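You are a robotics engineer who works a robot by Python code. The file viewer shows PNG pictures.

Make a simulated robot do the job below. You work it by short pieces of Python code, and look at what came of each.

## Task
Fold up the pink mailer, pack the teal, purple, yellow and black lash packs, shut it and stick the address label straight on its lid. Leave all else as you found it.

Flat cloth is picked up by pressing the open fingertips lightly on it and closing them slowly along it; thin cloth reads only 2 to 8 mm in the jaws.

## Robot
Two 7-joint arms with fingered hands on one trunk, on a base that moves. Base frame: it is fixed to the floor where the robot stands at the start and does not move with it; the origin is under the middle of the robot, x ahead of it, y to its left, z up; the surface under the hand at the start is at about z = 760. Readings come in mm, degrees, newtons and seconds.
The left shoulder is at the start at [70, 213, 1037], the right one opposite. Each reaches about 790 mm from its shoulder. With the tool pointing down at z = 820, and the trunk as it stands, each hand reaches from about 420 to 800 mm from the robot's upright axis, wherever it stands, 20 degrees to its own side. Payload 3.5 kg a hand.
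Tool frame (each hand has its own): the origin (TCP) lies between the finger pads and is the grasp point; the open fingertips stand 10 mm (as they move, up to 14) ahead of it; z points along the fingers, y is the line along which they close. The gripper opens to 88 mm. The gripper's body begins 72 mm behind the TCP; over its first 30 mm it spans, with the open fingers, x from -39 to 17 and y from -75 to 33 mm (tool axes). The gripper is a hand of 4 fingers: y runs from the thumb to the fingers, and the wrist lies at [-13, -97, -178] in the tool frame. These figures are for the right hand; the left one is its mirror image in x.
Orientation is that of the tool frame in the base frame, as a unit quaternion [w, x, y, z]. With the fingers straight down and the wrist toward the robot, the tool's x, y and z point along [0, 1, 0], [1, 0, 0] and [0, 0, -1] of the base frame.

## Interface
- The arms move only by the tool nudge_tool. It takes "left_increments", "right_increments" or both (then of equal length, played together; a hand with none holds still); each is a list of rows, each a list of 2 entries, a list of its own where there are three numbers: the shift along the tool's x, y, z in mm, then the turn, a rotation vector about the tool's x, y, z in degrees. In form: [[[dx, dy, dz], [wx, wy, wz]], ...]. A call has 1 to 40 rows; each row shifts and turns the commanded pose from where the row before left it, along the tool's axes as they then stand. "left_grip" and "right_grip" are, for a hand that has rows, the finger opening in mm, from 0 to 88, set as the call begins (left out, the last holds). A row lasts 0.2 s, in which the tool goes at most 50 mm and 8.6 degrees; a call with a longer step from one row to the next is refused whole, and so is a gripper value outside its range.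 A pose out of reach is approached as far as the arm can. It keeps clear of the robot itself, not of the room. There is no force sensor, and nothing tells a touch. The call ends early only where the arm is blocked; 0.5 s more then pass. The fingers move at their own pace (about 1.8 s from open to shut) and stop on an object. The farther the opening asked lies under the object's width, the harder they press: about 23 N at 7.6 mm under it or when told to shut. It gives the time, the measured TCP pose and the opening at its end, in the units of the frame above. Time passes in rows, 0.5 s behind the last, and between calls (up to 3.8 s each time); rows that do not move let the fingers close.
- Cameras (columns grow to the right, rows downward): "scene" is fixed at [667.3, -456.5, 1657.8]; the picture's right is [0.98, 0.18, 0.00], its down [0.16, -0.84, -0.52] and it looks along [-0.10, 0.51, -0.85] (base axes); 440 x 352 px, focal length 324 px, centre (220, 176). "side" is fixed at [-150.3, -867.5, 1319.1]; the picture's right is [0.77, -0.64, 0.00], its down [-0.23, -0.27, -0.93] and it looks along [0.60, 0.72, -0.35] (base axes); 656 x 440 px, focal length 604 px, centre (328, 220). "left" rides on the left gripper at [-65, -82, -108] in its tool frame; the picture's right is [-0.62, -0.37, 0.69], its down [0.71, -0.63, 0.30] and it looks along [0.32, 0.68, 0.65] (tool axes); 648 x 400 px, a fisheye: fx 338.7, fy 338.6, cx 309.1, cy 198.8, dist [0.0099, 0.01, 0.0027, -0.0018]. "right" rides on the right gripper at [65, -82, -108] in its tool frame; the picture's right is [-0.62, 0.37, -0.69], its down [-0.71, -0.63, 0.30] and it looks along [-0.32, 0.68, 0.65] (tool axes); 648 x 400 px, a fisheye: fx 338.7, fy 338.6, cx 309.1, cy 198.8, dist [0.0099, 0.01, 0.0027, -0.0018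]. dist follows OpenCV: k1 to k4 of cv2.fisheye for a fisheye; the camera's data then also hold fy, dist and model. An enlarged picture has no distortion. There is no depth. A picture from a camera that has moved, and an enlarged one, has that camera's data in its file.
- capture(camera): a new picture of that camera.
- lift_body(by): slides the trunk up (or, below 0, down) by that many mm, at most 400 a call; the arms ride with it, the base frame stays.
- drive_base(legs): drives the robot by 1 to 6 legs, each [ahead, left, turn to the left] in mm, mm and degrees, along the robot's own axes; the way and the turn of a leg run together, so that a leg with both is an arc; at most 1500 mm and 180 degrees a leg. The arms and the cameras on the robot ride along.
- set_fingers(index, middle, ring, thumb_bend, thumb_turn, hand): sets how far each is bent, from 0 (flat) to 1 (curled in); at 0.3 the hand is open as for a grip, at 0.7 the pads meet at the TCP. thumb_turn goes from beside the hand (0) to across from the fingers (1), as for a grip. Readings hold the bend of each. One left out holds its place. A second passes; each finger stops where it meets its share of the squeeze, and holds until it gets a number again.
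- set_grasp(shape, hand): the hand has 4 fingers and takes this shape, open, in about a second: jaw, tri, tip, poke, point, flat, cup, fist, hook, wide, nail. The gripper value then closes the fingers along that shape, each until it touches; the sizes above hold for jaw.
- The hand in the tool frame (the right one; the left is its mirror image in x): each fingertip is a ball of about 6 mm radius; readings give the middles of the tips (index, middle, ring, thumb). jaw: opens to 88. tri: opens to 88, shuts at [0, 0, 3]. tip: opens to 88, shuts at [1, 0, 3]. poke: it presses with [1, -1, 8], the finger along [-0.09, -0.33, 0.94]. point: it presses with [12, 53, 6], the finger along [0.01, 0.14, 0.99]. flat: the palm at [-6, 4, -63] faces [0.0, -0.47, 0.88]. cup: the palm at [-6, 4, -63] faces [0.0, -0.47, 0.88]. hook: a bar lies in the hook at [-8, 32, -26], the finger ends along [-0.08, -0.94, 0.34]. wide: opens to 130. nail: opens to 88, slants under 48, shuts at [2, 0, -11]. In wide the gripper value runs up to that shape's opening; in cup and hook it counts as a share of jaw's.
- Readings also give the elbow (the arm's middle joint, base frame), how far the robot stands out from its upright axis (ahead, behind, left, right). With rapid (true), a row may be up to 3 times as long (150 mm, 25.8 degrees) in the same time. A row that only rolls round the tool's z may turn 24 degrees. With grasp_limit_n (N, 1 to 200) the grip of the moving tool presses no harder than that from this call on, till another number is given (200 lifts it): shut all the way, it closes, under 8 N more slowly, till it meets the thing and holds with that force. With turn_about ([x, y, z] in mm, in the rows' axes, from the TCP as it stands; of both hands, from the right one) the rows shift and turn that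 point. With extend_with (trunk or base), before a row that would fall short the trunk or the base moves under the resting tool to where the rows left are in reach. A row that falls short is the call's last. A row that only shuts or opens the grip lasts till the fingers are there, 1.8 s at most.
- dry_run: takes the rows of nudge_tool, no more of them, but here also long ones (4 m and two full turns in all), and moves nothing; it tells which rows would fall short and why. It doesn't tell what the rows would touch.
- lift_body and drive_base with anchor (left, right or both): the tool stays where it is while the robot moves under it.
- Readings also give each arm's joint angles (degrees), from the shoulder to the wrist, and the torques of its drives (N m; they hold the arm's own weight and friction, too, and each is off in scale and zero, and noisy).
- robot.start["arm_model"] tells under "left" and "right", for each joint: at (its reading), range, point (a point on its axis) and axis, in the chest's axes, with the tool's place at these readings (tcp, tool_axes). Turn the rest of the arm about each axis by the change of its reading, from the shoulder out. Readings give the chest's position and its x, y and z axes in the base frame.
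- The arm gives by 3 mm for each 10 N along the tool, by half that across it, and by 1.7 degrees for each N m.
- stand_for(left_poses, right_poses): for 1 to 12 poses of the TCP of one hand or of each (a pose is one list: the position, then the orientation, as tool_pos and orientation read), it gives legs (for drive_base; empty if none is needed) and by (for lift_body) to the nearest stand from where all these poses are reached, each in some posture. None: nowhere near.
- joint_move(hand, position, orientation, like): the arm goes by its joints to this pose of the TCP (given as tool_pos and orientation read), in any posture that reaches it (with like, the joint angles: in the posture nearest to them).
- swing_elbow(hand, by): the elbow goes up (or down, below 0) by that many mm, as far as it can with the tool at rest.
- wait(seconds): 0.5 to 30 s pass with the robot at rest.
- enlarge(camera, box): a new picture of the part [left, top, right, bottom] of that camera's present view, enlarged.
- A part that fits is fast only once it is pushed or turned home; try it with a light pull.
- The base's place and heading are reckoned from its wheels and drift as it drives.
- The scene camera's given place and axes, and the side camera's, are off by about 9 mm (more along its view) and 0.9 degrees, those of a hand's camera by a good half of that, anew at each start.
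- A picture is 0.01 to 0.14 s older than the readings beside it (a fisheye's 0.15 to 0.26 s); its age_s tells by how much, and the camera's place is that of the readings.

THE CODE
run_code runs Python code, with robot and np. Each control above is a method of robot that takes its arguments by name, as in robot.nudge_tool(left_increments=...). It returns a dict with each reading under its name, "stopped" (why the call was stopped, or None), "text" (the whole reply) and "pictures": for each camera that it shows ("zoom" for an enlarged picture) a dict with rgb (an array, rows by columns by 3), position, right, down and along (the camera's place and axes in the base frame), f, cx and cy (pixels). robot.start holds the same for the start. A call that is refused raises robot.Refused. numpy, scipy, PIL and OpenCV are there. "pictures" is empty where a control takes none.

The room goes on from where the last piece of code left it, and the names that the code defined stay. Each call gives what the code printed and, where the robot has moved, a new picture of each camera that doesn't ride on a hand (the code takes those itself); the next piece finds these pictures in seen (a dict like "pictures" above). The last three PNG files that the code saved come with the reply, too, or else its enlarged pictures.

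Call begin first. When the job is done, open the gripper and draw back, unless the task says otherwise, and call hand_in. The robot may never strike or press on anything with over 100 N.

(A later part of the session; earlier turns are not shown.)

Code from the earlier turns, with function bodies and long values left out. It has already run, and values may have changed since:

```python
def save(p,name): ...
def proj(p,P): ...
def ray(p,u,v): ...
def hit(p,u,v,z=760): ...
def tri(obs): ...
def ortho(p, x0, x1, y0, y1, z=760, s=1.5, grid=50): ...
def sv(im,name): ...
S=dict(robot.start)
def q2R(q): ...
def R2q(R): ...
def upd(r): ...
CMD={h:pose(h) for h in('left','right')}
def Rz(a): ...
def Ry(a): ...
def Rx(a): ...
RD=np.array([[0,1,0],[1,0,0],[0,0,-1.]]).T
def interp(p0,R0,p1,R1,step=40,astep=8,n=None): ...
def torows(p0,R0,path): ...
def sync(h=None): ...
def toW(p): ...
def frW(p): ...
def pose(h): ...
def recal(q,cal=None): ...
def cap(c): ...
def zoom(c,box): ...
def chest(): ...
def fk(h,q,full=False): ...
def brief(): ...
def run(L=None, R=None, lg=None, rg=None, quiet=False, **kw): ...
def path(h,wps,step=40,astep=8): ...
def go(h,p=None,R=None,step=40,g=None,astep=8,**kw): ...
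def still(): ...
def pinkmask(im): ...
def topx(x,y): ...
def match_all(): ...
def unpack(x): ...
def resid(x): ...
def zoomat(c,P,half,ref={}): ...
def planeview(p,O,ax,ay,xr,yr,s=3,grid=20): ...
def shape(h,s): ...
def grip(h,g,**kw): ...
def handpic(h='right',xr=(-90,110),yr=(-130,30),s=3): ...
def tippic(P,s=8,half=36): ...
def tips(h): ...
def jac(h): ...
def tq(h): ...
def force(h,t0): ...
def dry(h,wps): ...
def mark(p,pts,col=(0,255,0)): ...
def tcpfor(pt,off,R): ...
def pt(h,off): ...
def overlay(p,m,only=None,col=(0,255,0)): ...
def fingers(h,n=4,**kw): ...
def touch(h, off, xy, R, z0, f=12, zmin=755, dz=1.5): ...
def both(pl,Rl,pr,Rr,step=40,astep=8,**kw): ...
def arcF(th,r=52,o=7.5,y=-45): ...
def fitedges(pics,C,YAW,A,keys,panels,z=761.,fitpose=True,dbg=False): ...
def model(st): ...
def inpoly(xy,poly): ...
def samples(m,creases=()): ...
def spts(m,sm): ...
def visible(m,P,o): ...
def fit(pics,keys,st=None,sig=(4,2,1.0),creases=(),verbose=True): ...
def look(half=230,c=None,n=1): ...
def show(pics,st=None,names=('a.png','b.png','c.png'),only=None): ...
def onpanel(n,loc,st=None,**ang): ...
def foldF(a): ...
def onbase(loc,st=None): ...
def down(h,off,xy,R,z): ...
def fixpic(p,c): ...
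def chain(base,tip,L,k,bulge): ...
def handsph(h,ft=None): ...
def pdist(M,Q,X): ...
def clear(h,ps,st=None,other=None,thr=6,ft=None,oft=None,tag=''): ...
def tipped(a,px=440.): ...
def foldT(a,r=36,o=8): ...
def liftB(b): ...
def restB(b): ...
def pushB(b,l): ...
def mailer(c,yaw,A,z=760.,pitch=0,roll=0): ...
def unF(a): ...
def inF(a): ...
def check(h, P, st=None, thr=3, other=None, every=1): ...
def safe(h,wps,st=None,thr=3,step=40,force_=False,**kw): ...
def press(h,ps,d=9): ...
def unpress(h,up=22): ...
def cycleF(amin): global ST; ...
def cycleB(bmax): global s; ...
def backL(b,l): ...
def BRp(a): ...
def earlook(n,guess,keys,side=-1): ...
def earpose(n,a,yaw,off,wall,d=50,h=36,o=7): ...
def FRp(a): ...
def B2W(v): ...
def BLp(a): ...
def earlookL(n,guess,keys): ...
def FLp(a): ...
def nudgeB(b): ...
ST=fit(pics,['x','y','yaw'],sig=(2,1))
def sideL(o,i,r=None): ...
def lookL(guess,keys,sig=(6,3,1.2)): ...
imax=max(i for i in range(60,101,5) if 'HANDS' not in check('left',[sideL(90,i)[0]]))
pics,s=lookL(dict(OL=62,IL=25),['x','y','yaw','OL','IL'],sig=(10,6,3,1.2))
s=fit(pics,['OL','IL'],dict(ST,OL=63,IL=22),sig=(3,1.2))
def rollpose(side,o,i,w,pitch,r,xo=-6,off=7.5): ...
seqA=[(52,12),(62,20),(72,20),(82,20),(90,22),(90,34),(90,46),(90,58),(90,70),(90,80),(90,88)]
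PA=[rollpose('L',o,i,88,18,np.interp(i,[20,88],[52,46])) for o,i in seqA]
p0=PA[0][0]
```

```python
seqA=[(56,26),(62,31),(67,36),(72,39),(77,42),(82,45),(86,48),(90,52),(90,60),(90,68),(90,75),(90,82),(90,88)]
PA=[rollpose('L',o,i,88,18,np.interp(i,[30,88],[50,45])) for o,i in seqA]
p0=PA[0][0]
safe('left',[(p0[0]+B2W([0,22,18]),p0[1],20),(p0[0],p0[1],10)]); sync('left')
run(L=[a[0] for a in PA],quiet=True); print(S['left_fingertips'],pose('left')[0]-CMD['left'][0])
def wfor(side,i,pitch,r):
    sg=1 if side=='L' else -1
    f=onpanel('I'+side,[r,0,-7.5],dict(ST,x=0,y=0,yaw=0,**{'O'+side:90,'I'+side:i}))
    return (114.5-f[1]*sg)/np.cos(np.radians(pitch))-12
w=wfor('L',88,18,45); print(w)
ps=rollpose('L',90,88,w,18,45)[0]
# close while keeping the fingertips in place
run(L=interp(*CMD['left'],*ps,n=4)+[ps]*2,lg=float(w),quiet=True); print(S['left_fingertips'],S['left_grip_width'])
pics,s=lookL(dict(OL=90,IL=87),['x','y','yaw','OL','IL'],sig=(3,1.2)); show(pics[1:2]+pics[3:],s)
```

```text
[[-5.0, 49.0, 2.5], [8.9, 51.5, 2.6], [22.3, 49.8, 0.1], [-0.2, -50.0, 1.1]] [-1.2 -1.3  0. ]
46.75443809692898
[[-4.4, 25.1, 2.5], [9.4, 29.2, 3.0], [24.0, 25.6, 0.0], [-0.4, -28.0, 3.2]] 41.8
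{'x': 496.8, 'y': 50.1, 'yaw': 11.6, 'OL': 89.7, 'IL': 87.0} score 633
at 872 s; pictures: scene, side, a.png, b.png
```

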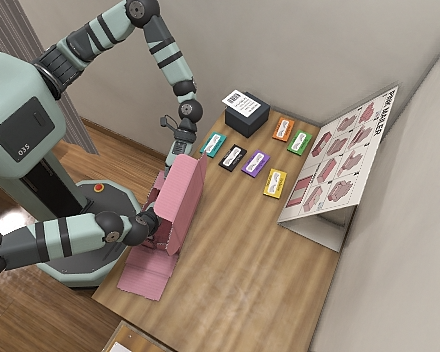

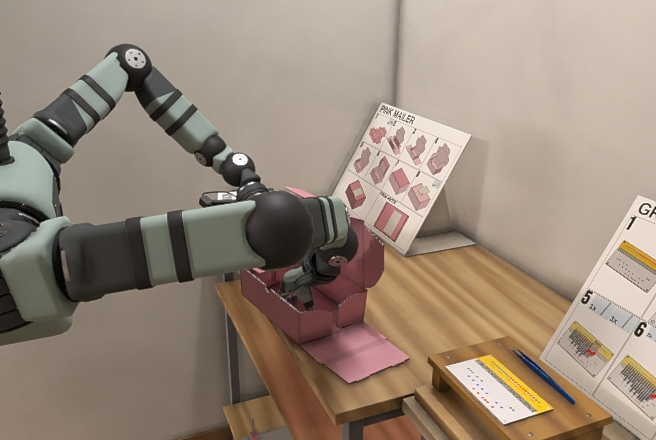

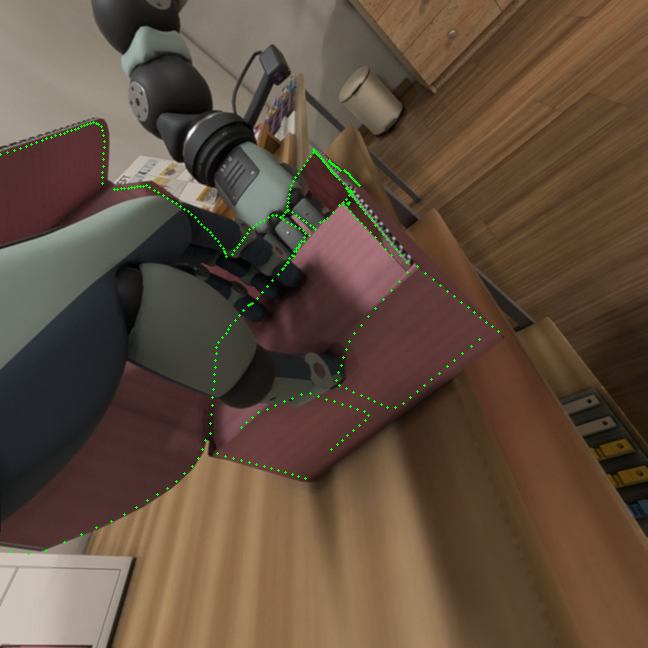

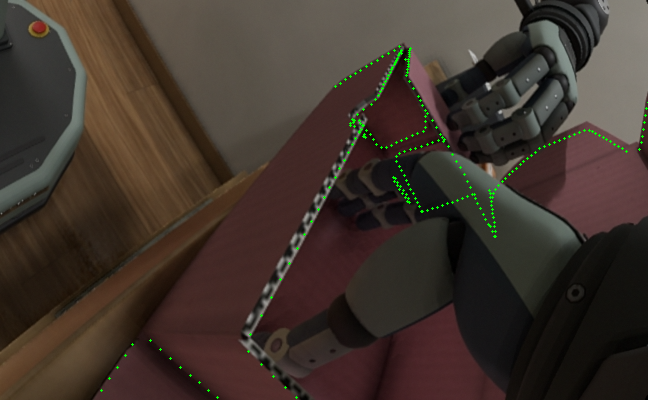

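```python
def rollstep(side,i,wlast):
    h='left' if side=='L' else 'right'
    pitch=np.interp(i,[88,160],[18,8]); r=np.interp(i,[88,160],[45,40]); w=wfor(side,i,pitch,r)
    if abs(w-wlast)<3.3: wc=wlast
    else: wc=w
    ps=rollpose(side,90,i,w,pitch,r)[0]; P=interp(*CMD[h],*ps,n=2)
    kw={} if wc==wlast else {h[0]+'g':float(wc)}
    run(**{side:P},quiet=True,**kw); print(i,round(w,1),S[h+'_grip_width'],S[h+'_fingertips'],pose(h)[0]-CMD[h][0])
    return wc
wl=w
for i in (98,108,118,128): wl=rollstep('L',i,wl)
pics,s=lookL(dict(OL=90,IL=127),['x','y','yaw','OL','IL','B','F'],sig=(3,1.2))
save(pics[1],'a.png'); save(zoomat('right',onbase([-30,90,45]),50),'b.png')
```

```text
98 46.9 46.3 [[-5.2, 27.3, 2.9], [9.1, 31.2, 3.3], [23.4, 23.8, -0.2], [-0.1, -30.5, 2.5]] [ 1.  -0.5  1.5]
108 45.7 45.9 [[-5.2, 27.3, 2.9], [9.1, 31.2, 3.3], [24.3, 24.6, -0.1], [-0.1, -29.0, 3.0]] [-0.2 -0.7  0.4]
118 43.2 41.5 [[-5.0, 27.2, 1.7], [8.5, 27.7, 3.2], [24.6, 23.5, 0.2], [-0.7, -26.1, 2.0]] [-1.1  0.5  1.4]
128 39.5 39.0 [[-5.2, 24.2, 3.4], [9.4, 27.2, 3.1], [22.8, 23.4, -0.1], [-0.2, -24.7, 2.2]] [ 0.   0.4 -0.4]
{'x': 498.0, 'y': 51.4, 'yaw': 11.4, 'OL': 96.7, 'IL': 129.6, 'B': 87.1, 'F': 90.6} score 616
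at 881 s; pictures: scene, side, a.png, b.png
```

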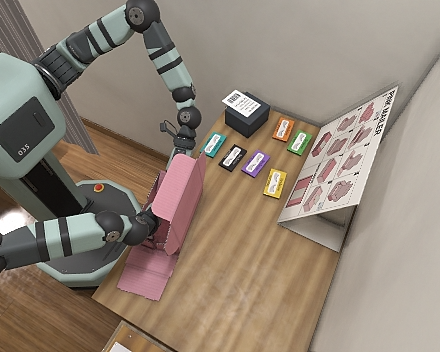

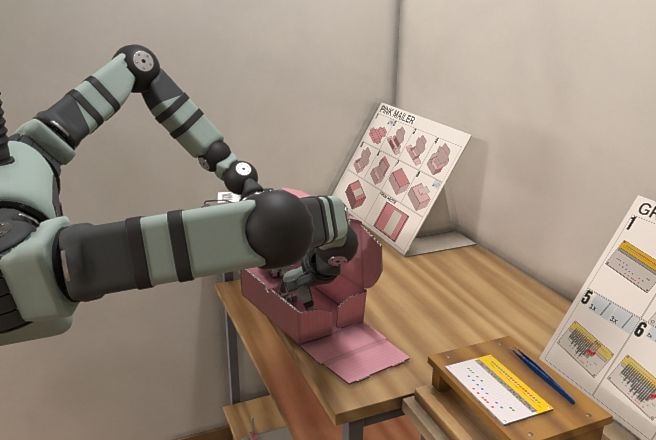

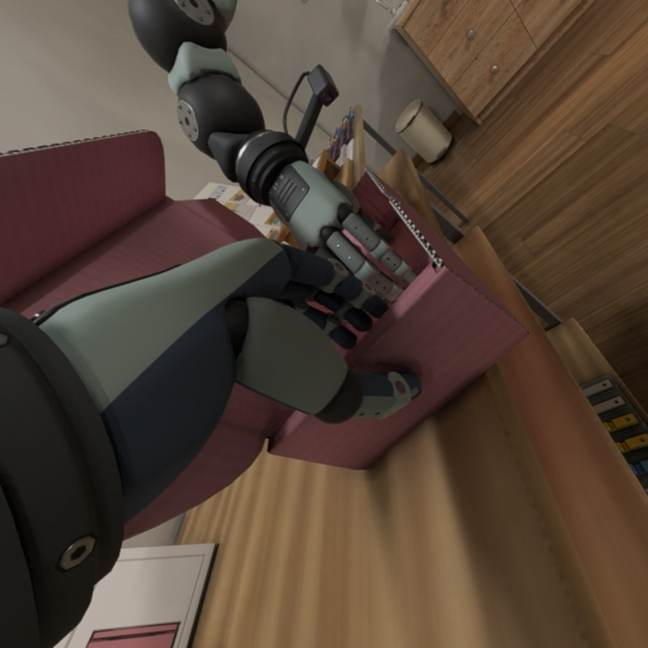

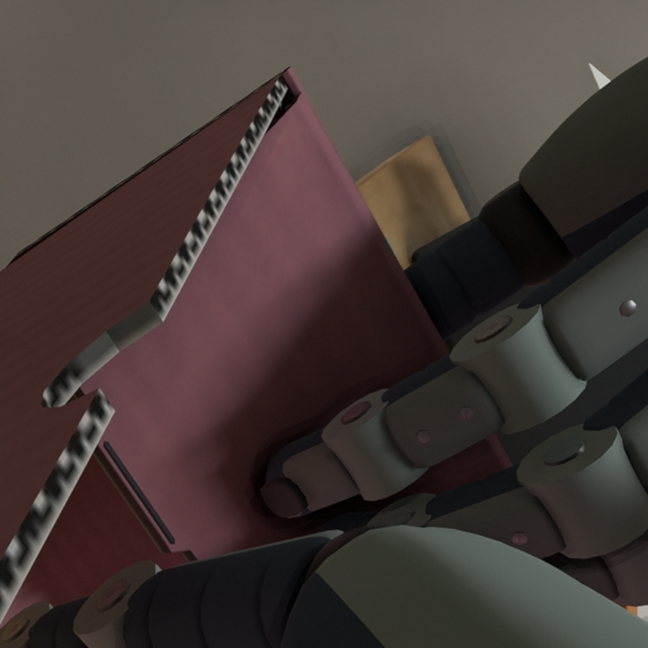

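```python
for i in (138,148,158,168): wl=rollstep('L',i,wl)
print(tips('left'))
save(zoomat('right',onbase([-30,95,30]),50),'b.png'); save(zoomat('left',onbase([-20,100,40]),70),'a.png')
```

```text
138 34.8 36.5 [[-4.9, 22.8, 3.2], [8.9, 25.0, 2.3], [22.2, 21.0, 0.2], [0.3, -22.9, 2.5]] [ 1.4 -0.8  1.4]
148 29.4 30.6 [[-4.8, 20.4, 3.2], [8.9, 20.6, 2.3], [23.6, 19.1, -0.7], [0.1, -17.4, 0.9]] [1.3 1.7 0.7]
158 23.2 22.1 [[-4.8, 13.5, 3.7], [9.2, 16.9, 2.3], [23.5, 15.4, -0.2], [-0.3, -14.4, 0.5]] [-0.9  1.9  2.1]
168 16.9 20.0 [[-5.2, 13.7, 2.0], [9.4, 14.8, 1.5], [23.0, 14.8, -1.0], [-0.3, -13.6, 1.4]] [-0.3 -0.2  2.5]
[[459.6 133.3 792.6]
 [474.1 135.3 793.3]
 [487.4 138.4 795.8]
 [459.  160.8 789.1]]
at 887 s; pictures: scene, side, b.png, a.png
```

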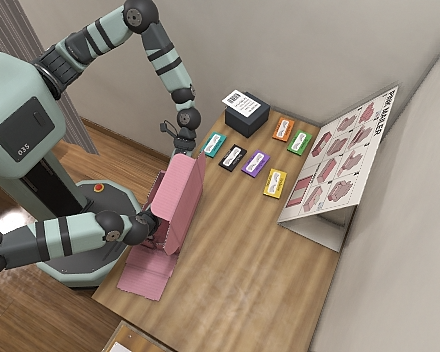

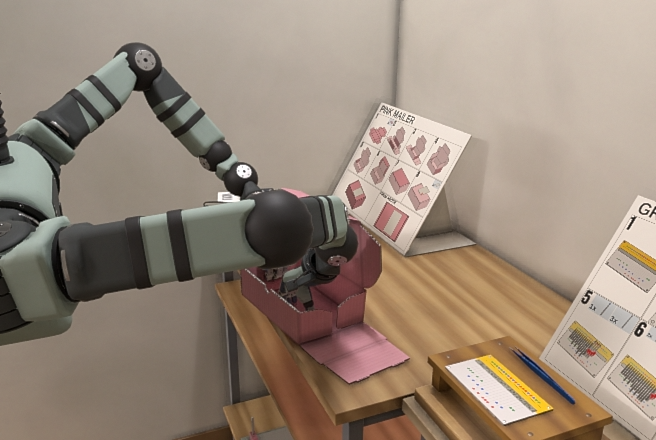

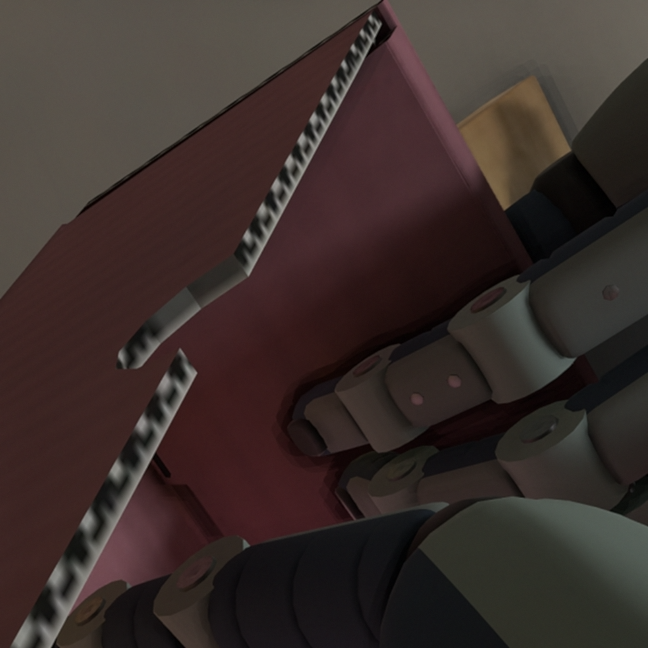

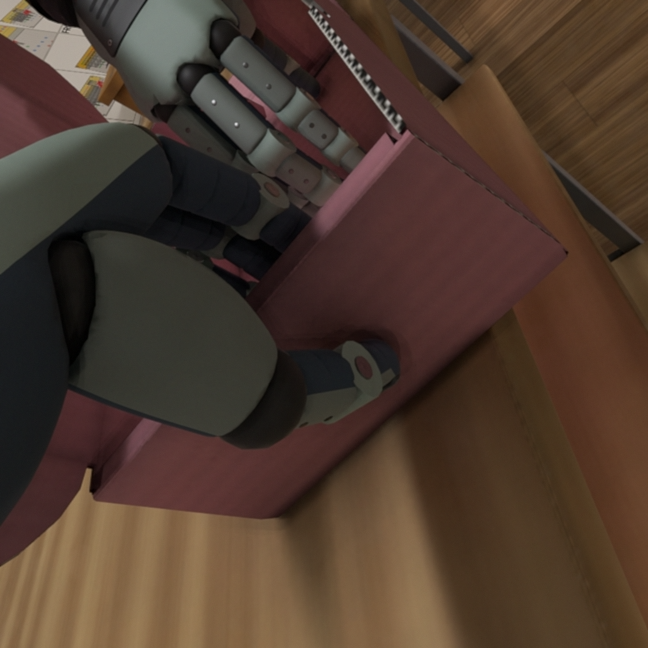

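```python
R_=Rz(-90+ST['yaw'])@Ry(-8)@RD
ps=(tcpfor(onbase([-15,104,29]),[0,0,5],R_),R_); print(ps[0]-CMD['left'][0])
run(L=interp(*CMD['left'],*ps,n=3)+[ps]*5,lg=0.0,quiet=True); print(S['left_grip_width'],S['left_fingertips'],pose('left')[0]-CMD['left'][0])
save(zoomat('right',onbase([-30,95,30]),50),'b.png'); save(zoomat('left',onbase([-45,100,55]),35),'a.png')
```

```text
[-0.7  3.7  4. ]
17.4 [[-4.1, 13.0, 3.2], [9.9, 13.9, 2.0], [22.4, 14.3, -1.0], [1.7, -10.7, 1.2]] [ 1.4 -1.6  0.3]
at 892 s; pictures: scene, side, b.png, a.png
```

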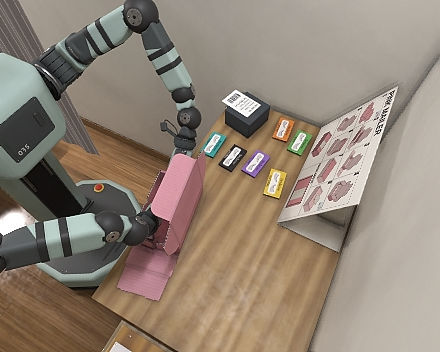

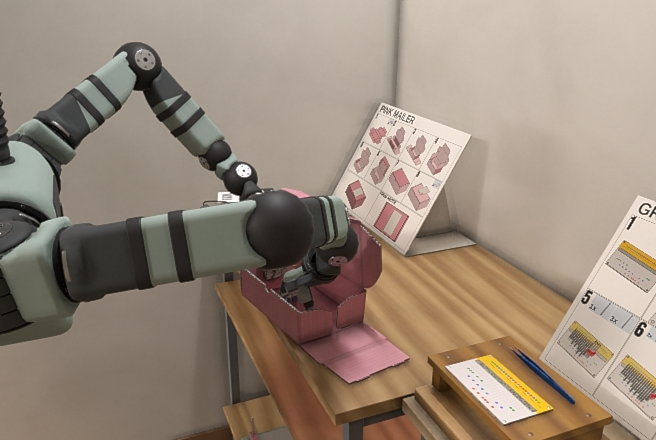

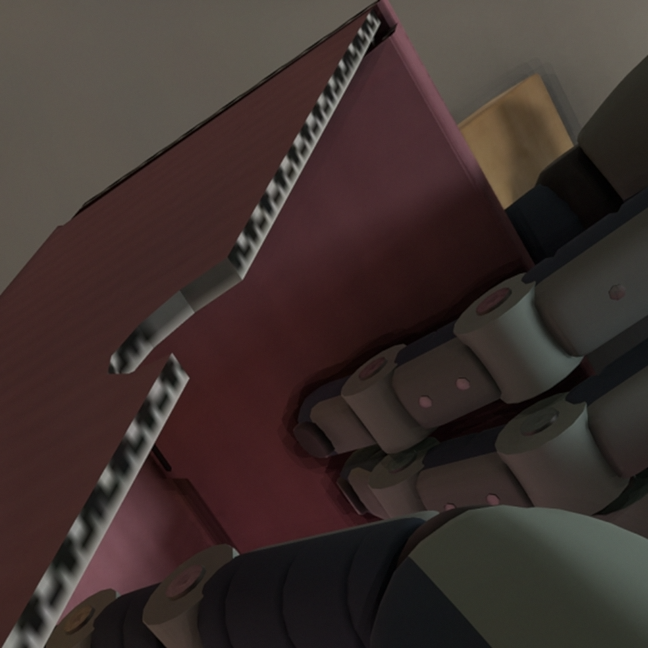

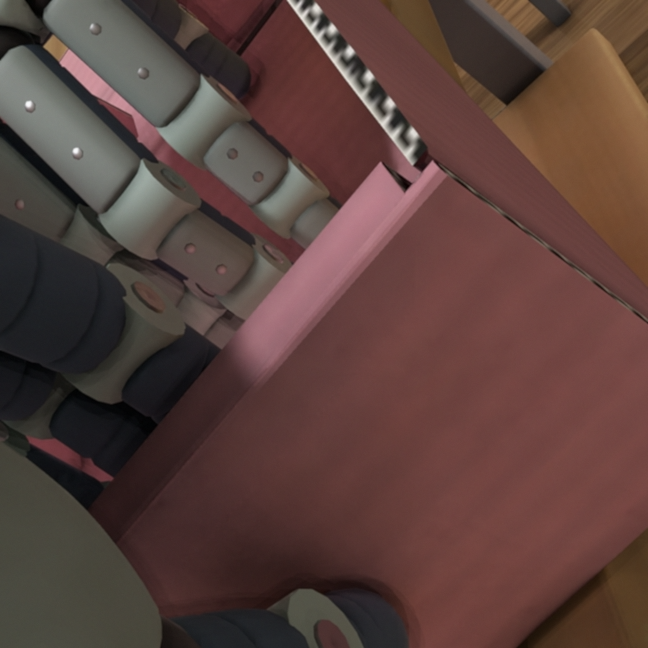

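```python
def loc(P,st=None):
    M=model(st or ST)['base'][0]; return (np.asarray(P)-M[:3,3])@M[:3,:3]
upd(robot.wait(seconds=1.5)); print(S['left_grip_width'],S['left_bend'],loc(tips('left')))
z=zoomat('right',onbase([-25,90,3]),16); 
pics=[zoomat('right',onbase([-30,95,30]),50),cap('left'),zoomat('left',onbase([-20,100,40]),70)]
s=fit(pics,['x','y','yaw','z','F','OL','IL'],dict(ST,OL=90,IL=168,B=88),sig=(2,1,0.6))
im=z['rgb'].astype(float); im=np.clip(im*2.2,0,255).astype(np.uint8); z['rgb']=im; save(z,'a.png'); show([z],s,names=['b.png'])
```

```text
14.3 [0.66, 0.66, 0.65, 0.65, 1.0] [[-19.7  93.1  33.9]
 [ -5.8  92.4  34.4]
 [  8.5  92.6  37.1]
 [-14.3 113.8  31. ]]
{'x': 496.8, 'y': 52.1, 'yaw': 11.1, 'z': 760.1, 'F': 90.9, 'OL': 104.4, 'IL': 177.9} score 268
at 896 s; pictures: scene, side, a.png, b.png
```

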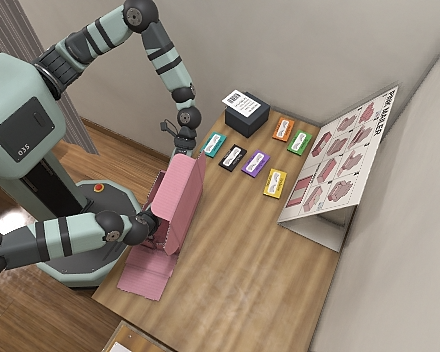

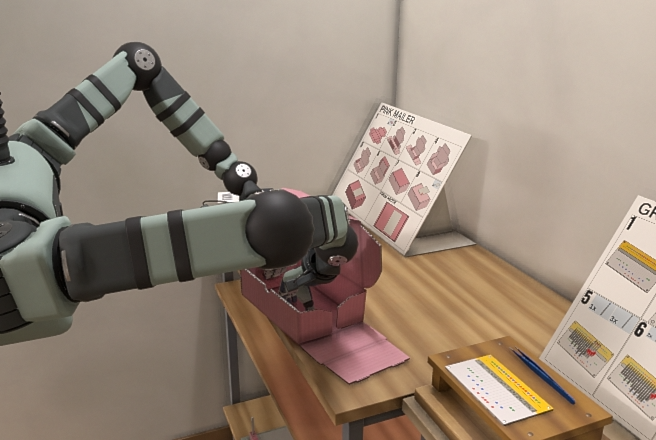

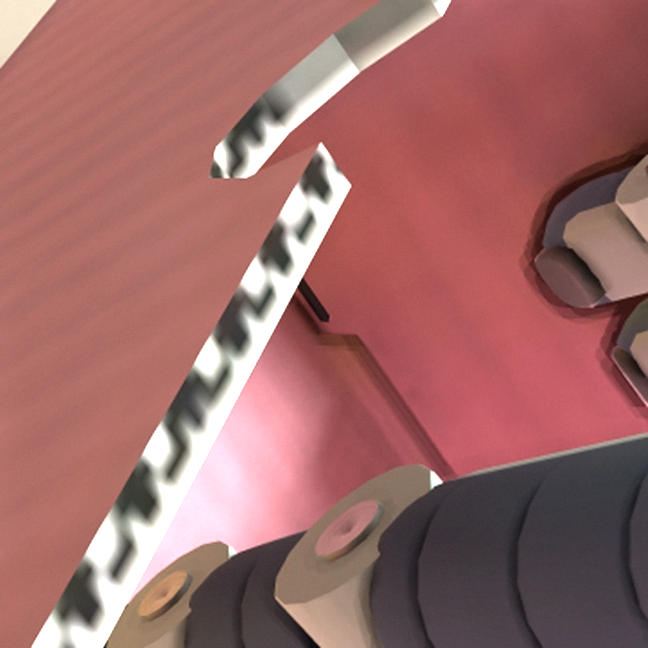

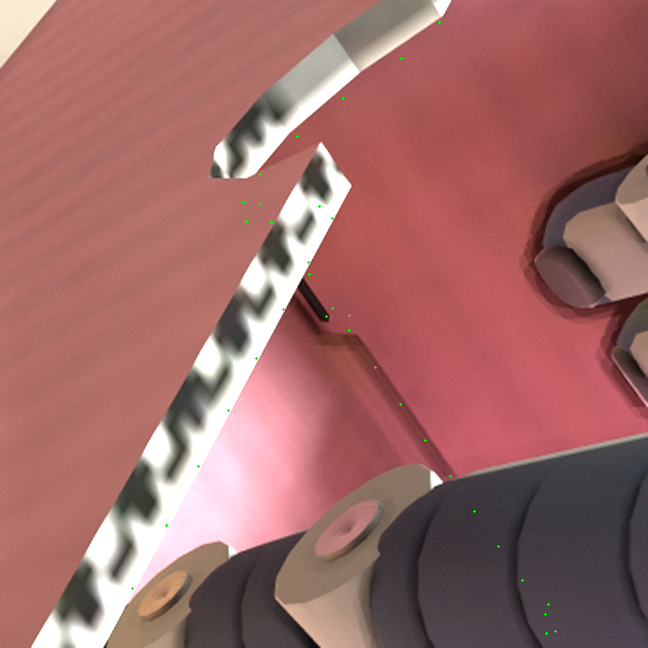

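```python
def bright(p,k=2.0):
    q=dict(p); q['rgb']=np.clip(p['rgb'].astype(float)*k,0,255).astype(np.uint8); return q
for i in range(3):
    upd(robot.wait(seconds=1.5)); print(S['left_grip_width'],loc(tips('left'))[[1,3]])
z=bright(zoomat('right',onbase([-25,95,3]),20)); save(z,'a.png')
for u,v in [(327,318),(357,337),(320,343)]: pass
print(loc(z['position']))
save(bright(zoomat('left',onbase([-60,104,62]),14),1.5),'b.png')
```

```text
9.8 [[ -7.8  95.6  32.9]
 [-15.1 112.3  30.1]]
8.5 [[ -8.   95.3  33.2]
 [-15.9 112.4  29.5]]
8.6 [[ -8.   95.6  33. ]
 [-15.8 112.5  29.5]]
[-100.1 -127.6  119.8]
at 903 s; pictures: scene, side, a.png, b.png
```

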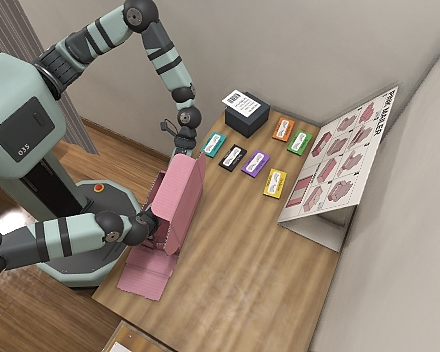

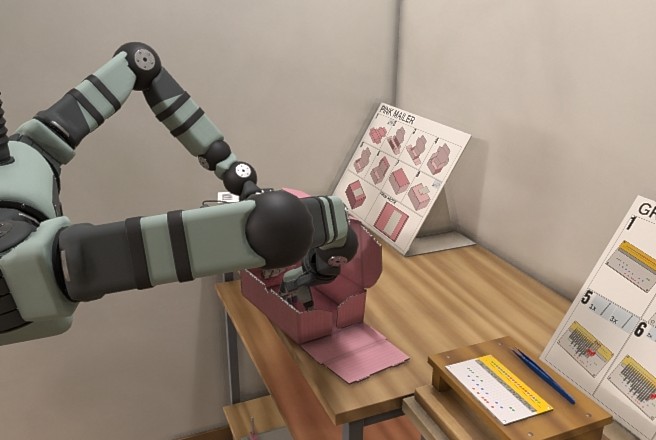

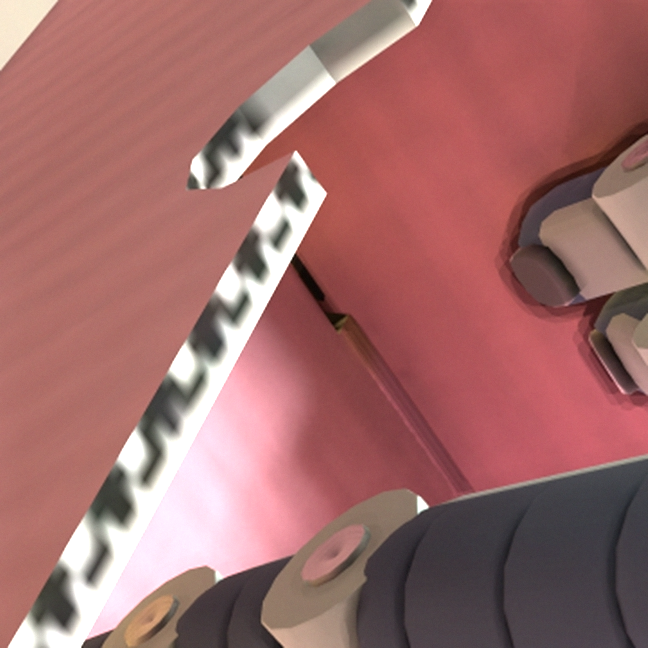

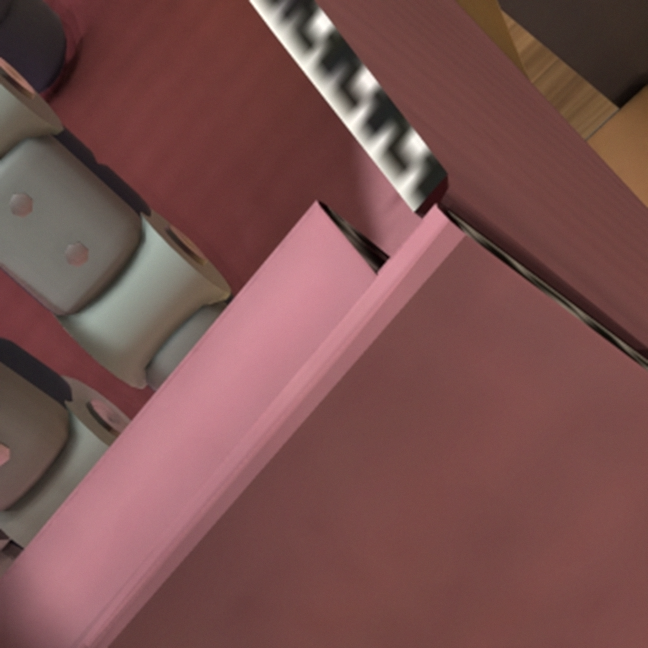

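```python
p_=CMD['left'][0].copy(); tl=tq('left')
go('left',p_+[0,0,-4],step=1.5,quiet=True); still(); print(force('left',tl),S['left_grip_width'])
save(bright(zoomat('right',onbase([-25,95,3]),20)),'a.png')
go('left',p_,step=2,quiet=True)
grip('left',30); still(); print(S['left_grip_width'],loc(tips('left')))
save(bright(zoomat('right',onbase([-25,95,3]),20)),'b.png')
```

```text
[-3.6  1.1  8.1] 8.0
31.4 [[-19.2  84.1  34.1]
 [ -5.6  83.3  34.5]
 [  8.4  83.2  37.6]
 [-13.8 124.2  28.9]]
at 911 s; pictures: scene, side, a.png, b.png
```

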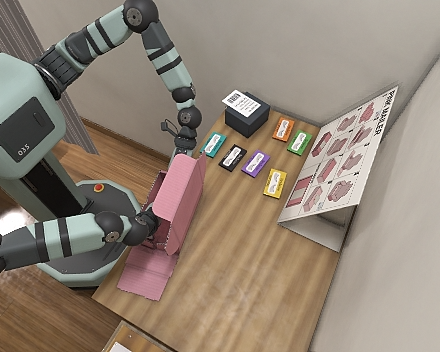

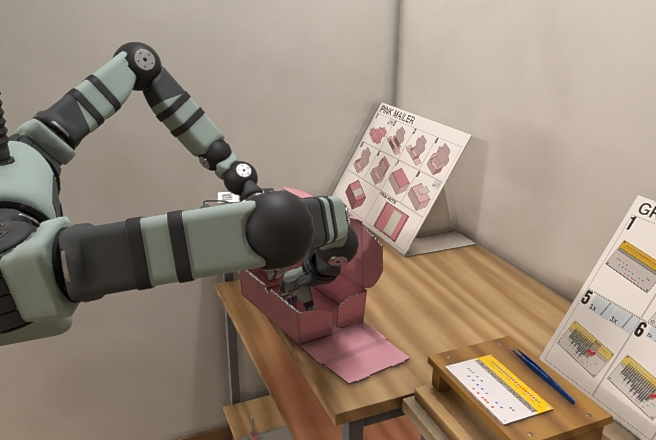

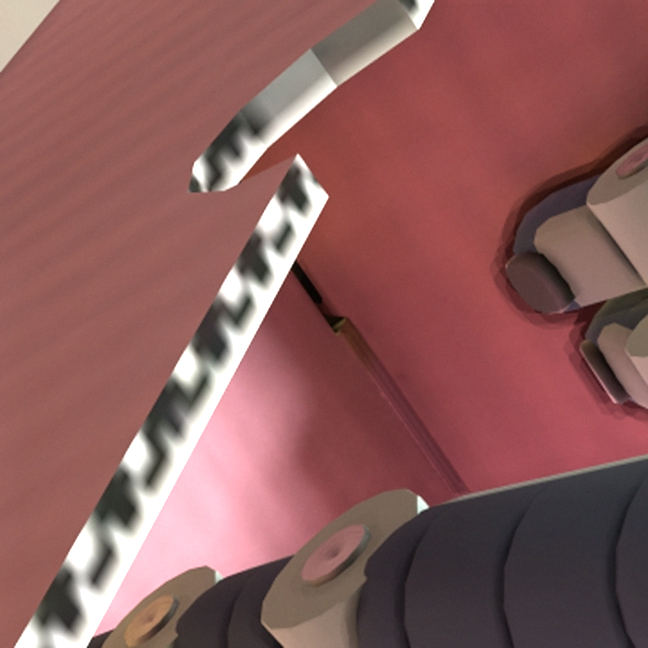

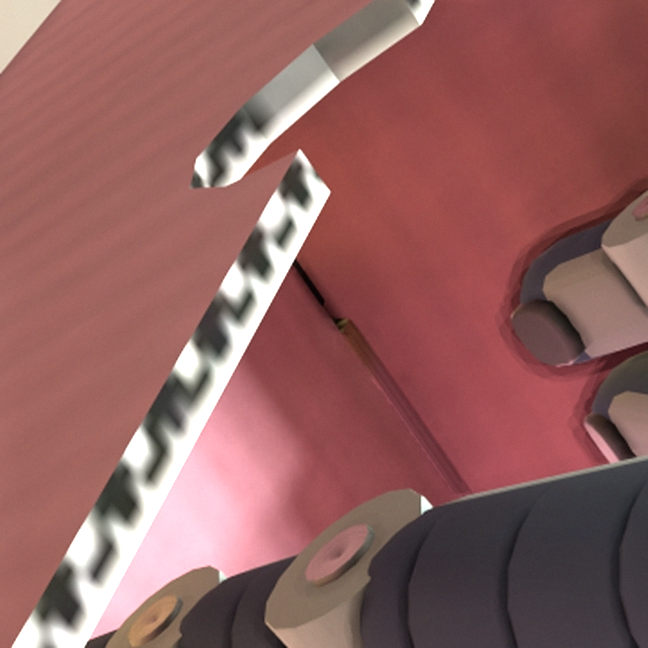

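```python
ST.update(OL=90,IL=180,B=88)
unpress('right',19)
safe('right',[(CMD['right'][0]+B2W([-8,0,62]),None,15),(CMD['right'][0]+B2W([-20,-130,100]),None),([430,-240,950],Rz(50)@RD)],thr=0)
pics=[zoomat('scene',[500,30,800],220),zoomat('side',[500,0,810],140),cap('right'),cap('left')]
ST=fit(pics,['x','y','yaw','F','B','lid','FR','BR'],sig=(2,1))
grip('left',0); upd(robot.wait(seconds=1.0)); print(S['left_grip_width'])
def carry(h,st0,st1,n=14):
    p0,R0=CMD[h]; out=[]
    for t in np.linspace(0,1,n+1)[1:]:
        dy=(st1['yaw']-st0['yaw'])*t; c0=np.array([st0['x'],st0['y'],0]); c1=np.array([st1['x'],st1['y'],0])
        out.append((c0+(c1-c0)*t+Rz(dy)@(p0-c0),Rz(dy)@R0))
    return out
tg=dict(ST,x=474,y=30,yaw=-5)
run(L=carry('left',ST,tg))
pics=[zoomat('scene',[480,10,800],220),zoomat('side',[480,-10,810],140),cap('right')]
best=max([(fit(pics,['x','y','yaw'],dict(tg,yaw=yw,x=tg['x']+(yw+5)*1.8),sig=(6,3,1.2))) for yw in(-5,3)],key=lambda s:-abs(s['yaw']+5)); ST=best; show(pics[1:2])
```

```text
NEAR right {'T': (-1, 'ring', 4)}
Traceback (most recent call last):
  File "code94", line 4, in <module>
    safe('right',[(CMD['right'][0]+B2W([-8,0,62]),None,15),(CMD['right'][0]+B2W([-20,-130,100]),None),([430,-240,950],Rz(50)@RD)],thr=0)
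    ~~~~^^^^^^^^^^^^^^^^^^^^^^^^^^^^^^^^^^^^^^^^^^^^^^^^^^^^^^^^^^^^^^^^^^^^^^^^^^^^^^^^^^^^^^^^^^^^^^^^^^^^^^^^^^^^^^^^^^^^^^^^^^^^^^^^
  File "code63", line 19, in safe
    if not force_: raise RuntimeError('path not clear')
                   ^^^^^^^^^^^^^^^^^^^^^^^^^^^^^^^^^^^^
RuntimeError: path not clear
at 914 s; pictures: scene, side
```

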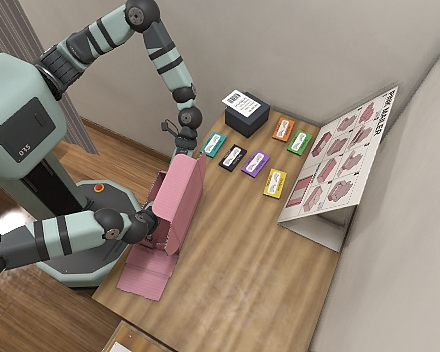

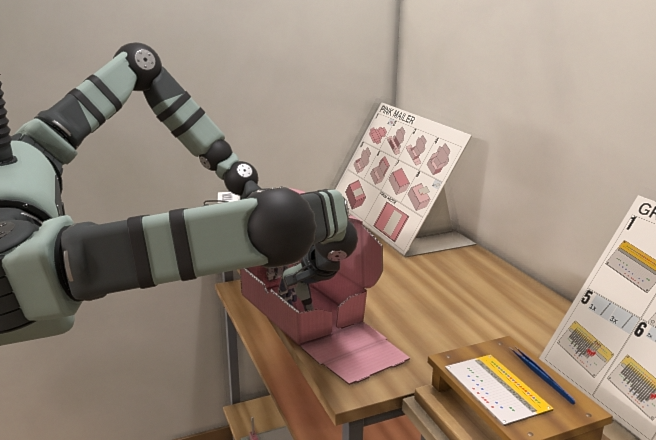

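```python
p_=CMD['right'][0]
safe('right',[(p_+B2W([-14,0,25]),None,12),(p_+B2W([-18,0,58]),None,15),(p_+B2W([-25,-130,85]),None),([430,-240,950],Rz(50)@RD)],thr=0)
pics=[zoomat('scene',[500,30,800],220),zoomat('side',[500,0,810],140),cap('right'),cap('left')]
ST=fit(pics,['x','y','yaw','F','B','lid','FR','BR'],sig=(2,1))
grip('left',0); upd(robot.wait(seconds=1.0)); print(S['left_grip_width'])
def carry(h,st0,st1,n=14):
    p0,R0=CMD[h]; out=[]
    for t in np.linspace(0,1,n+1)[1:]:
        dy=(st1['yaw']-st0['yaw'])*t; c0=np.array([st0['x'],st0['y'],0]); c1=np.array([st1['x'],st1['y'],0])
        out.append((c0+(c1-c0)*t+Rz(dy)@(p0-c0),Rz(dy)@R0))
    return out
tg=dict(ST,x=474,y=30,yaw=-5)
run(L=carry('left',ST,tg))
pics=[zoomat('scene',[480,10,800],220),zoomat('side',[480,-10,810],140),cap('right')]
for yw in(-5,0,5,10): s=fit(pics,['x','y','yaw'],dict(tg,yaw=yw,x=tg['x']+(yw+5)*1.8),sig=(4,1.5))
save(pics[1],'a.png')
```

```text
{'x': 496.6, 'y': 52.1, 'yaw': 11.1, 'F': 89.2, 'B': 86.2, 'lid': 7.4, 'FR': 84.3, 'BR': 85.2} score 882
3.2
left p [467.9 135.  794.7] err [-0.1 -0.5  0.7] aerr [ 0.1 -0.   0.2] w 3.3 q [124.4, 24.4, 10.9, 94.5, -27.0, -40.1, -90.4]
right p [ 431.3 -240.5  953.2] err [ 1.3 -0.5  3.2] aerr [-0.1  0.  -0.2] w 85.6 q [134.3, 68.1, 70.9, 115.7, 63.9, -23.0, -81.4]
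{'x': 481.8, 'y': 34.0, 'yaw': -0.7} score 934
{'x': 481.6, 'y': 34.0, 'yaw': -0.7} score 934
{'x': 481.6, 'y': 34.0, 'yaw': -0.7} score 934
{'x': 481.6, 'y': 34.0, 'yaw': -0.7} score 934
at 925 s; pictures: scene, side, a.png
```

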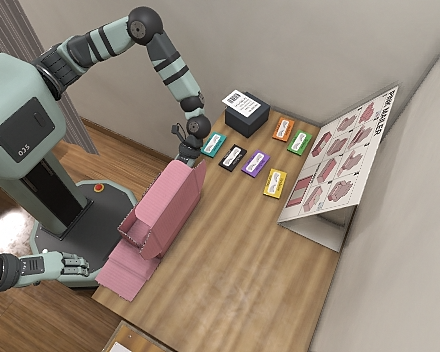

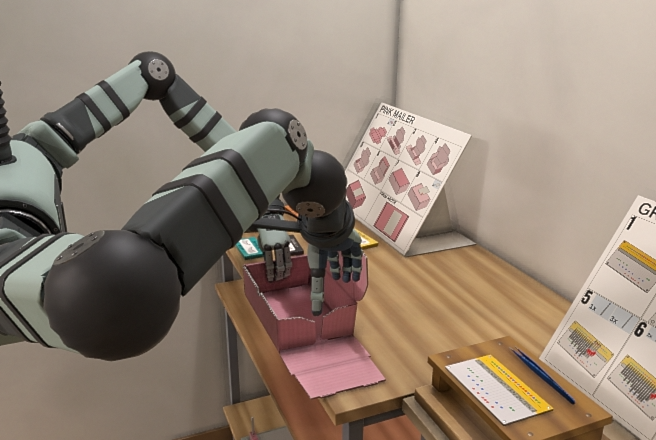

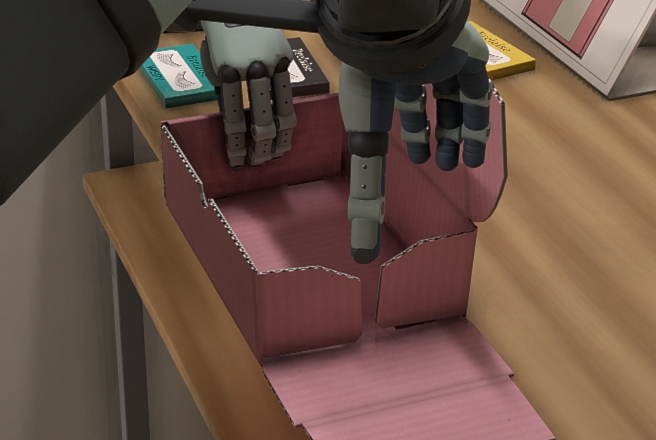

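```python
ST=dict(s); tg=dict(ST,x=471,y=33,yaw=-5)
run(L=carry('left',ST,tg,n=6),quiet=True)
grip('left',34); 
shape('right','nail'); grip('right',46); fingers('right',index=0,middle=0,ring=0,n=5); TB=np.array(S['right_fingertips'][3])+[0,0,2]
pics=[zoomat('scene',[480,10,800],220),zoomat('side',[480,-10,810],140),cap('right')]
ST=fit(pics,['x','y','yaw'],tg,sig=(4,1.5)); ST=fit(pics,['x','y','yaw','F','B','lid','FR','BR','DR'],sig=(1.5,0.8))
p_=CMD['left'][0]
safe('left',[(p_+B2W([-5,0,55]),None,15)],thr=-2); grip('left',88)
RL=Rz(-90+ST['yaw'])@RD; LM=np.array(S['left_fingertips'][1])
pl=(tcpfor(onbase([-22,-14,9]),LM,RL),RL); clear('left',pl,thr=8)
safe('left',[(pl[0]+B2W([-12,25,75]),RL,15),(pl[0]+B2W([-12,0,68]),RL,15),(pl[0]+B2W([-8,0,30]),RL,15),(pl[0]+[0,0,12],RL,12)],thr=0); press('left',pl,d=13)
RT=Rz(90+ST['yaw'])@Ry(-20)@RD
def sideR(o,i,r=None):
    r=np.interp(o,[0,12,30],[54.5,54,49]) if r is None else r
    st=dict(ST,OR=o,IR=i); return (tcpfor(onpanel('IR',[r,-38,-7.5],st),TB,RT),RT),st
for o,i in((0,0),(20,10),(50,14),(75,14),(90,14),(90,45)): clear('right',*sideR(o,i),tag=(o,i),thr=8)
p0=sideR(0,0)[0]; print(p0[0]+RT@TB, p0[0]+RT@[-13,-97,-178])
dry('right',[(p0[0]+B2W([0,-28,90]),RT),(p0[0]+B2W([0,-28,-5]),RT),p0]+[sideR(o,14)[0] for o in (20,40,60,80,90)]+[sideR(90,45)[0]])
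```

```text
right [0.0, 0.0, 0.0, 0.38, 1.0] [[10.4, 81.6, -20.7], [-8.9, 88.6, -16.5], [-26.6, 82.3, -20.2], [1.4, -29.6, -11.1]]
{'x': 470.0, 'y': 32.6, 'yaw': -5.2} score 939
{'x': 470.1, 'y': 32.4, 'yaw': -5.0, 'F': 89.4, 'B': 86.2, 'lid': 7.8, 'FR': 86.2, 'BR': 87.9, 'DR': -0.6} score 580
 left base:mid2 -1,th2 1,rng2 1 | IL:th2 7 | table:mid2 2
left press [-2.6  7.4 37.7] [770.8 769.8 771.  768.1]
(0, 0) right FR:mid2 8 | IR:th2 -2,th1 -2 | table:th2 -12
(20, 10) right IR:th2 -0,th1 3
(50, 14) right IR:th2 -0
(75, 14) right IR:th2 -0
(90, 14) right IR:th2 -0
(90, 45) right IR:th2 -0 | HANDS mid2-ring 20
[ 411.9 -195.4  752.5] [ 415.7 -317.3  888.2]
every row is in reach
right fingertips at the last pose, as now bent (base frame): [[386.0, -43.0, 920.0], [407.0, -42.0, 919.0], [421.0, -56.0, 919.0], [357.0, -140.0, 872.0]]
at 948 s; pictures: scene, side, 966_zoom.png, 967_zoom.png
```

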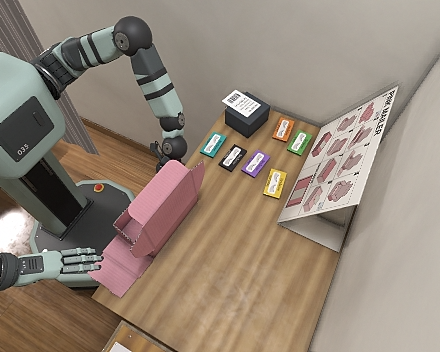

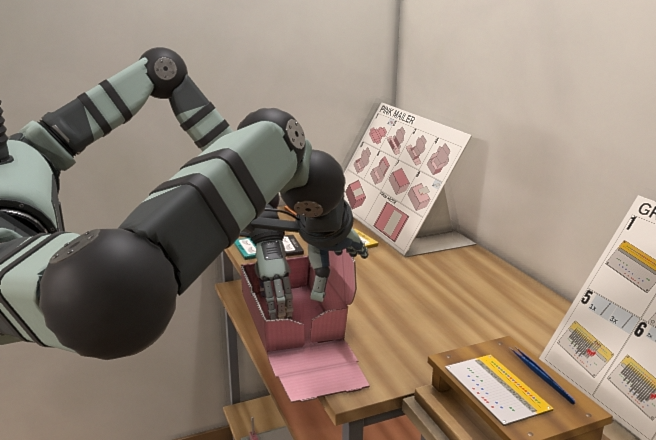

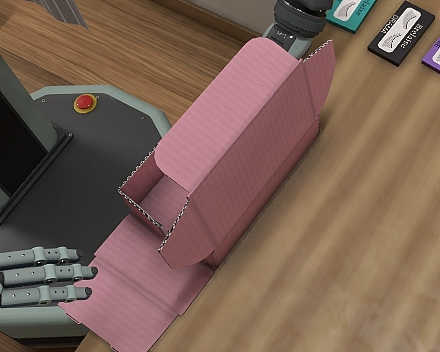

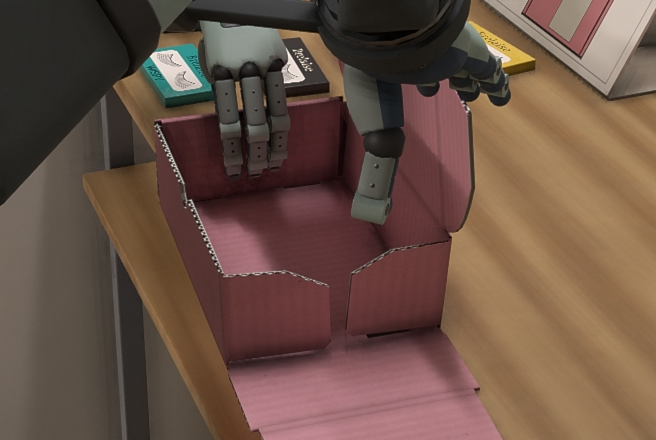

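```python
unpress('left',18)
pl=(tcpfor(onbase([-7,-14,9]),LM,RL),RL); clear('left',pl,thr=8)
go('left',pl[0]+[0,0,8],RL,step=6,quiet=True); press('left',pl,d=10)
pics=[zoomat('scene',[480,10,800],220),zoomat('side',[480,-10,810],140),cap('right')]; ST=fit(pics,['x','y','yaw','B','lid'],sig=(2,1))
p0=sideR(0,0)[0]
run(R=path('right',[(p0[0]+B2W([0,-28,110]),RT),(p0[0]+B2W([0,-28,20]),RT,20)]),quiet=True); sync('right')
run(R=path('right',[(p0[0]+B2W([0,-28,-5]),RT,12),(p0[0]+B2W([0,-1,-5]),RT,7)]),quiet=True)
run(R=[sideR(o,min(14,0.6*o))[0] for o in range(0,67,3)],quiet=True); print(S['right_fingertips'][3],pose('right')[0]-CMD['right'][0])
def lookR(guess,keys,sig=(4,2,1)):
    c=onbase([0,-105,55]); pics=[zoomat('scene',c,140),zoomat('right',c,110),cap('right'),cap('left')]
    return pics,fit(pics,keys,dict(ST,**guess),sig=sig)
pics,s=lookR(dict(OR=66,IR=14),['x','y','yaw','OR','IR']); show(pics[:2],s)
```

```text
left base:mid2 -1,rng2 1,idx2 2 | table:mid2 2
left press [-2.3  5.7 24.2] [771.4 770.8 771.8 769.3]
{'x': 470.1, 'y': 30.5, 'yaw': -4.9, 'B': 86.2, 'lid': 7.9} score 637
[1.4, -29.6, -11.1] [ 0.3  0.2 -0.7]
{'x': 469.2, 'y': 31.0, 'yaw': -4.7, 'OR': 65.5, 'IR': 12.6} score 738
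at 964 s; pictures: scene, side, a.png, b.png
```

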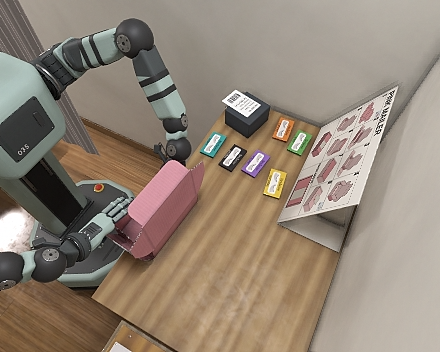

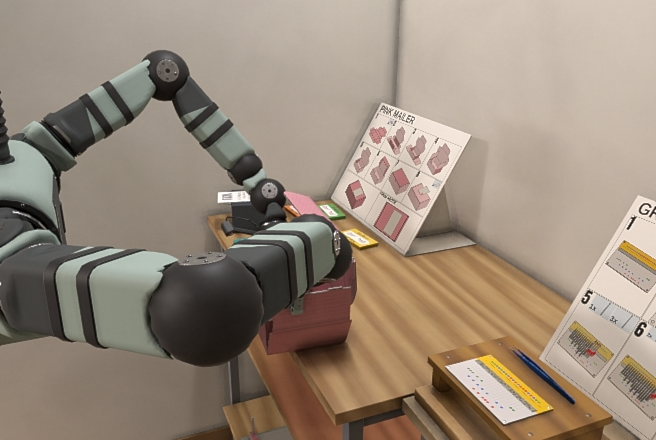

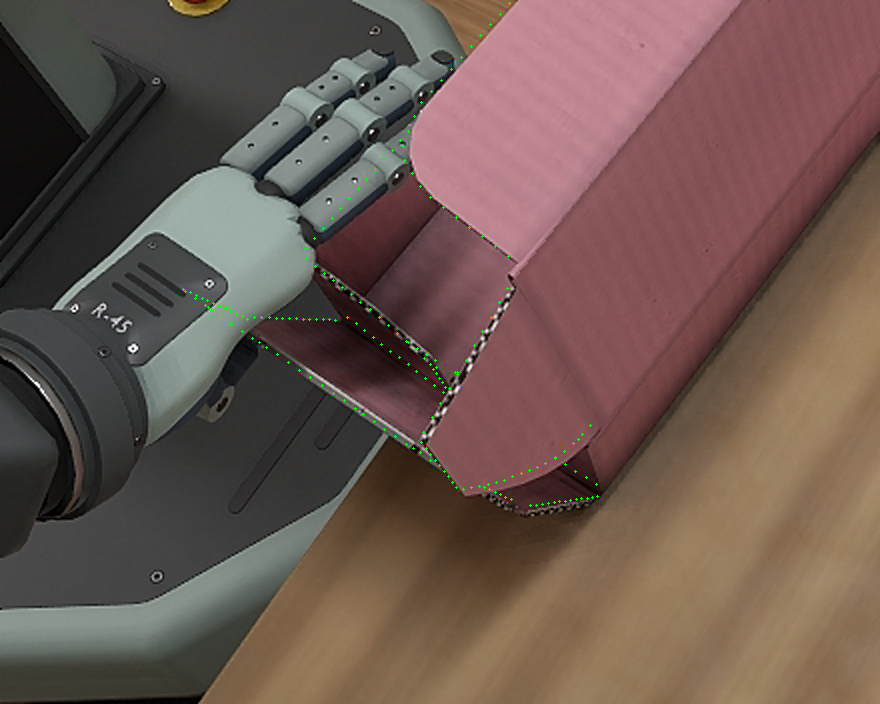

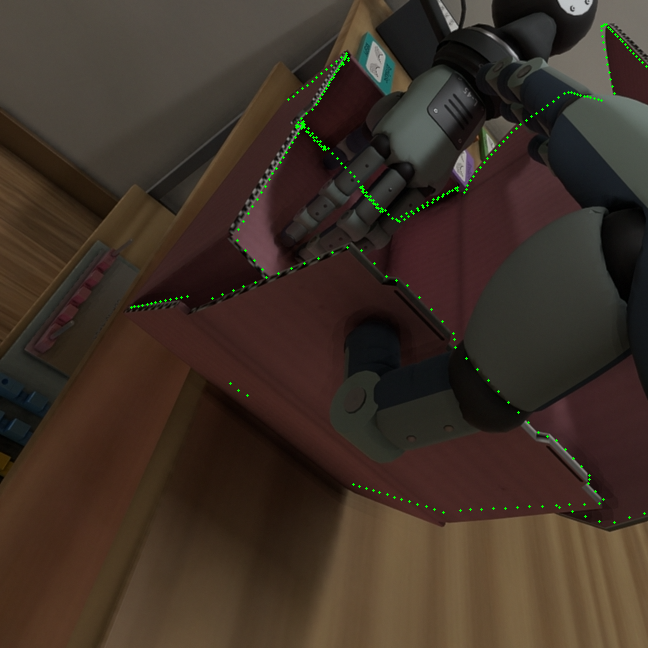

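```python
ST.update(x=s['x'],y=s['y'],yaw=s['yaw'])
imax=max(i for i in range(30,61,2) if check('right',[sideR(90,i)[0]]).get('HANDS',(99,))[0]>8); print(imax)
run(R=[sideR(o,14)[0] for o in range(69,91,3)]+[sideR(90,i)[0] for i in list(range(18,imax,6))+[imax]],quiet=True)
pics,s=lookR(dict(OR=90,IR=imax),['x','y','yaw','OR','IR','DR','lid'],sig=(3,1.2)); show(pics[1:2],s)
run(R=[sideR(o,i)[0] for o,i in zip(np.linspace(88,52,10),np.linspace(imax-3,8,10))],quiet=True)
go('right',CMD['right'][0]+B2W([0,-30,40]),quiet=True); shape('right','jaw'); upd(robot.wait(seconds=2))
pics,s=lookR(dict(OR=67,IR=imax-23),['x','y','yaw','OR','IR'],sig=(3,1.2)); show(pics[1:2],s,names=['b.png']); print(S['right_fingertips'])
```

```text
60
{'x': 469.9, 'y': 30.8, 'yaw': -4.6, 'OR': 90.6, 'IR': 60.6, 'DR': -1.7, 'lid': 7.0} score 726
{'x': 469.0, 'y': 31.3, 'yaw': -4.8, 'OR': 63.7, 'IR': 34.4} score 702
[[5.3, 46.4, 3.0], [-8.5, 50.2, 2.8], [-23.3, 51.9, 0.3], [0.1, -49.9, 0.5]]
at 979 s; pictures: scene, side, a.png, b.png
```

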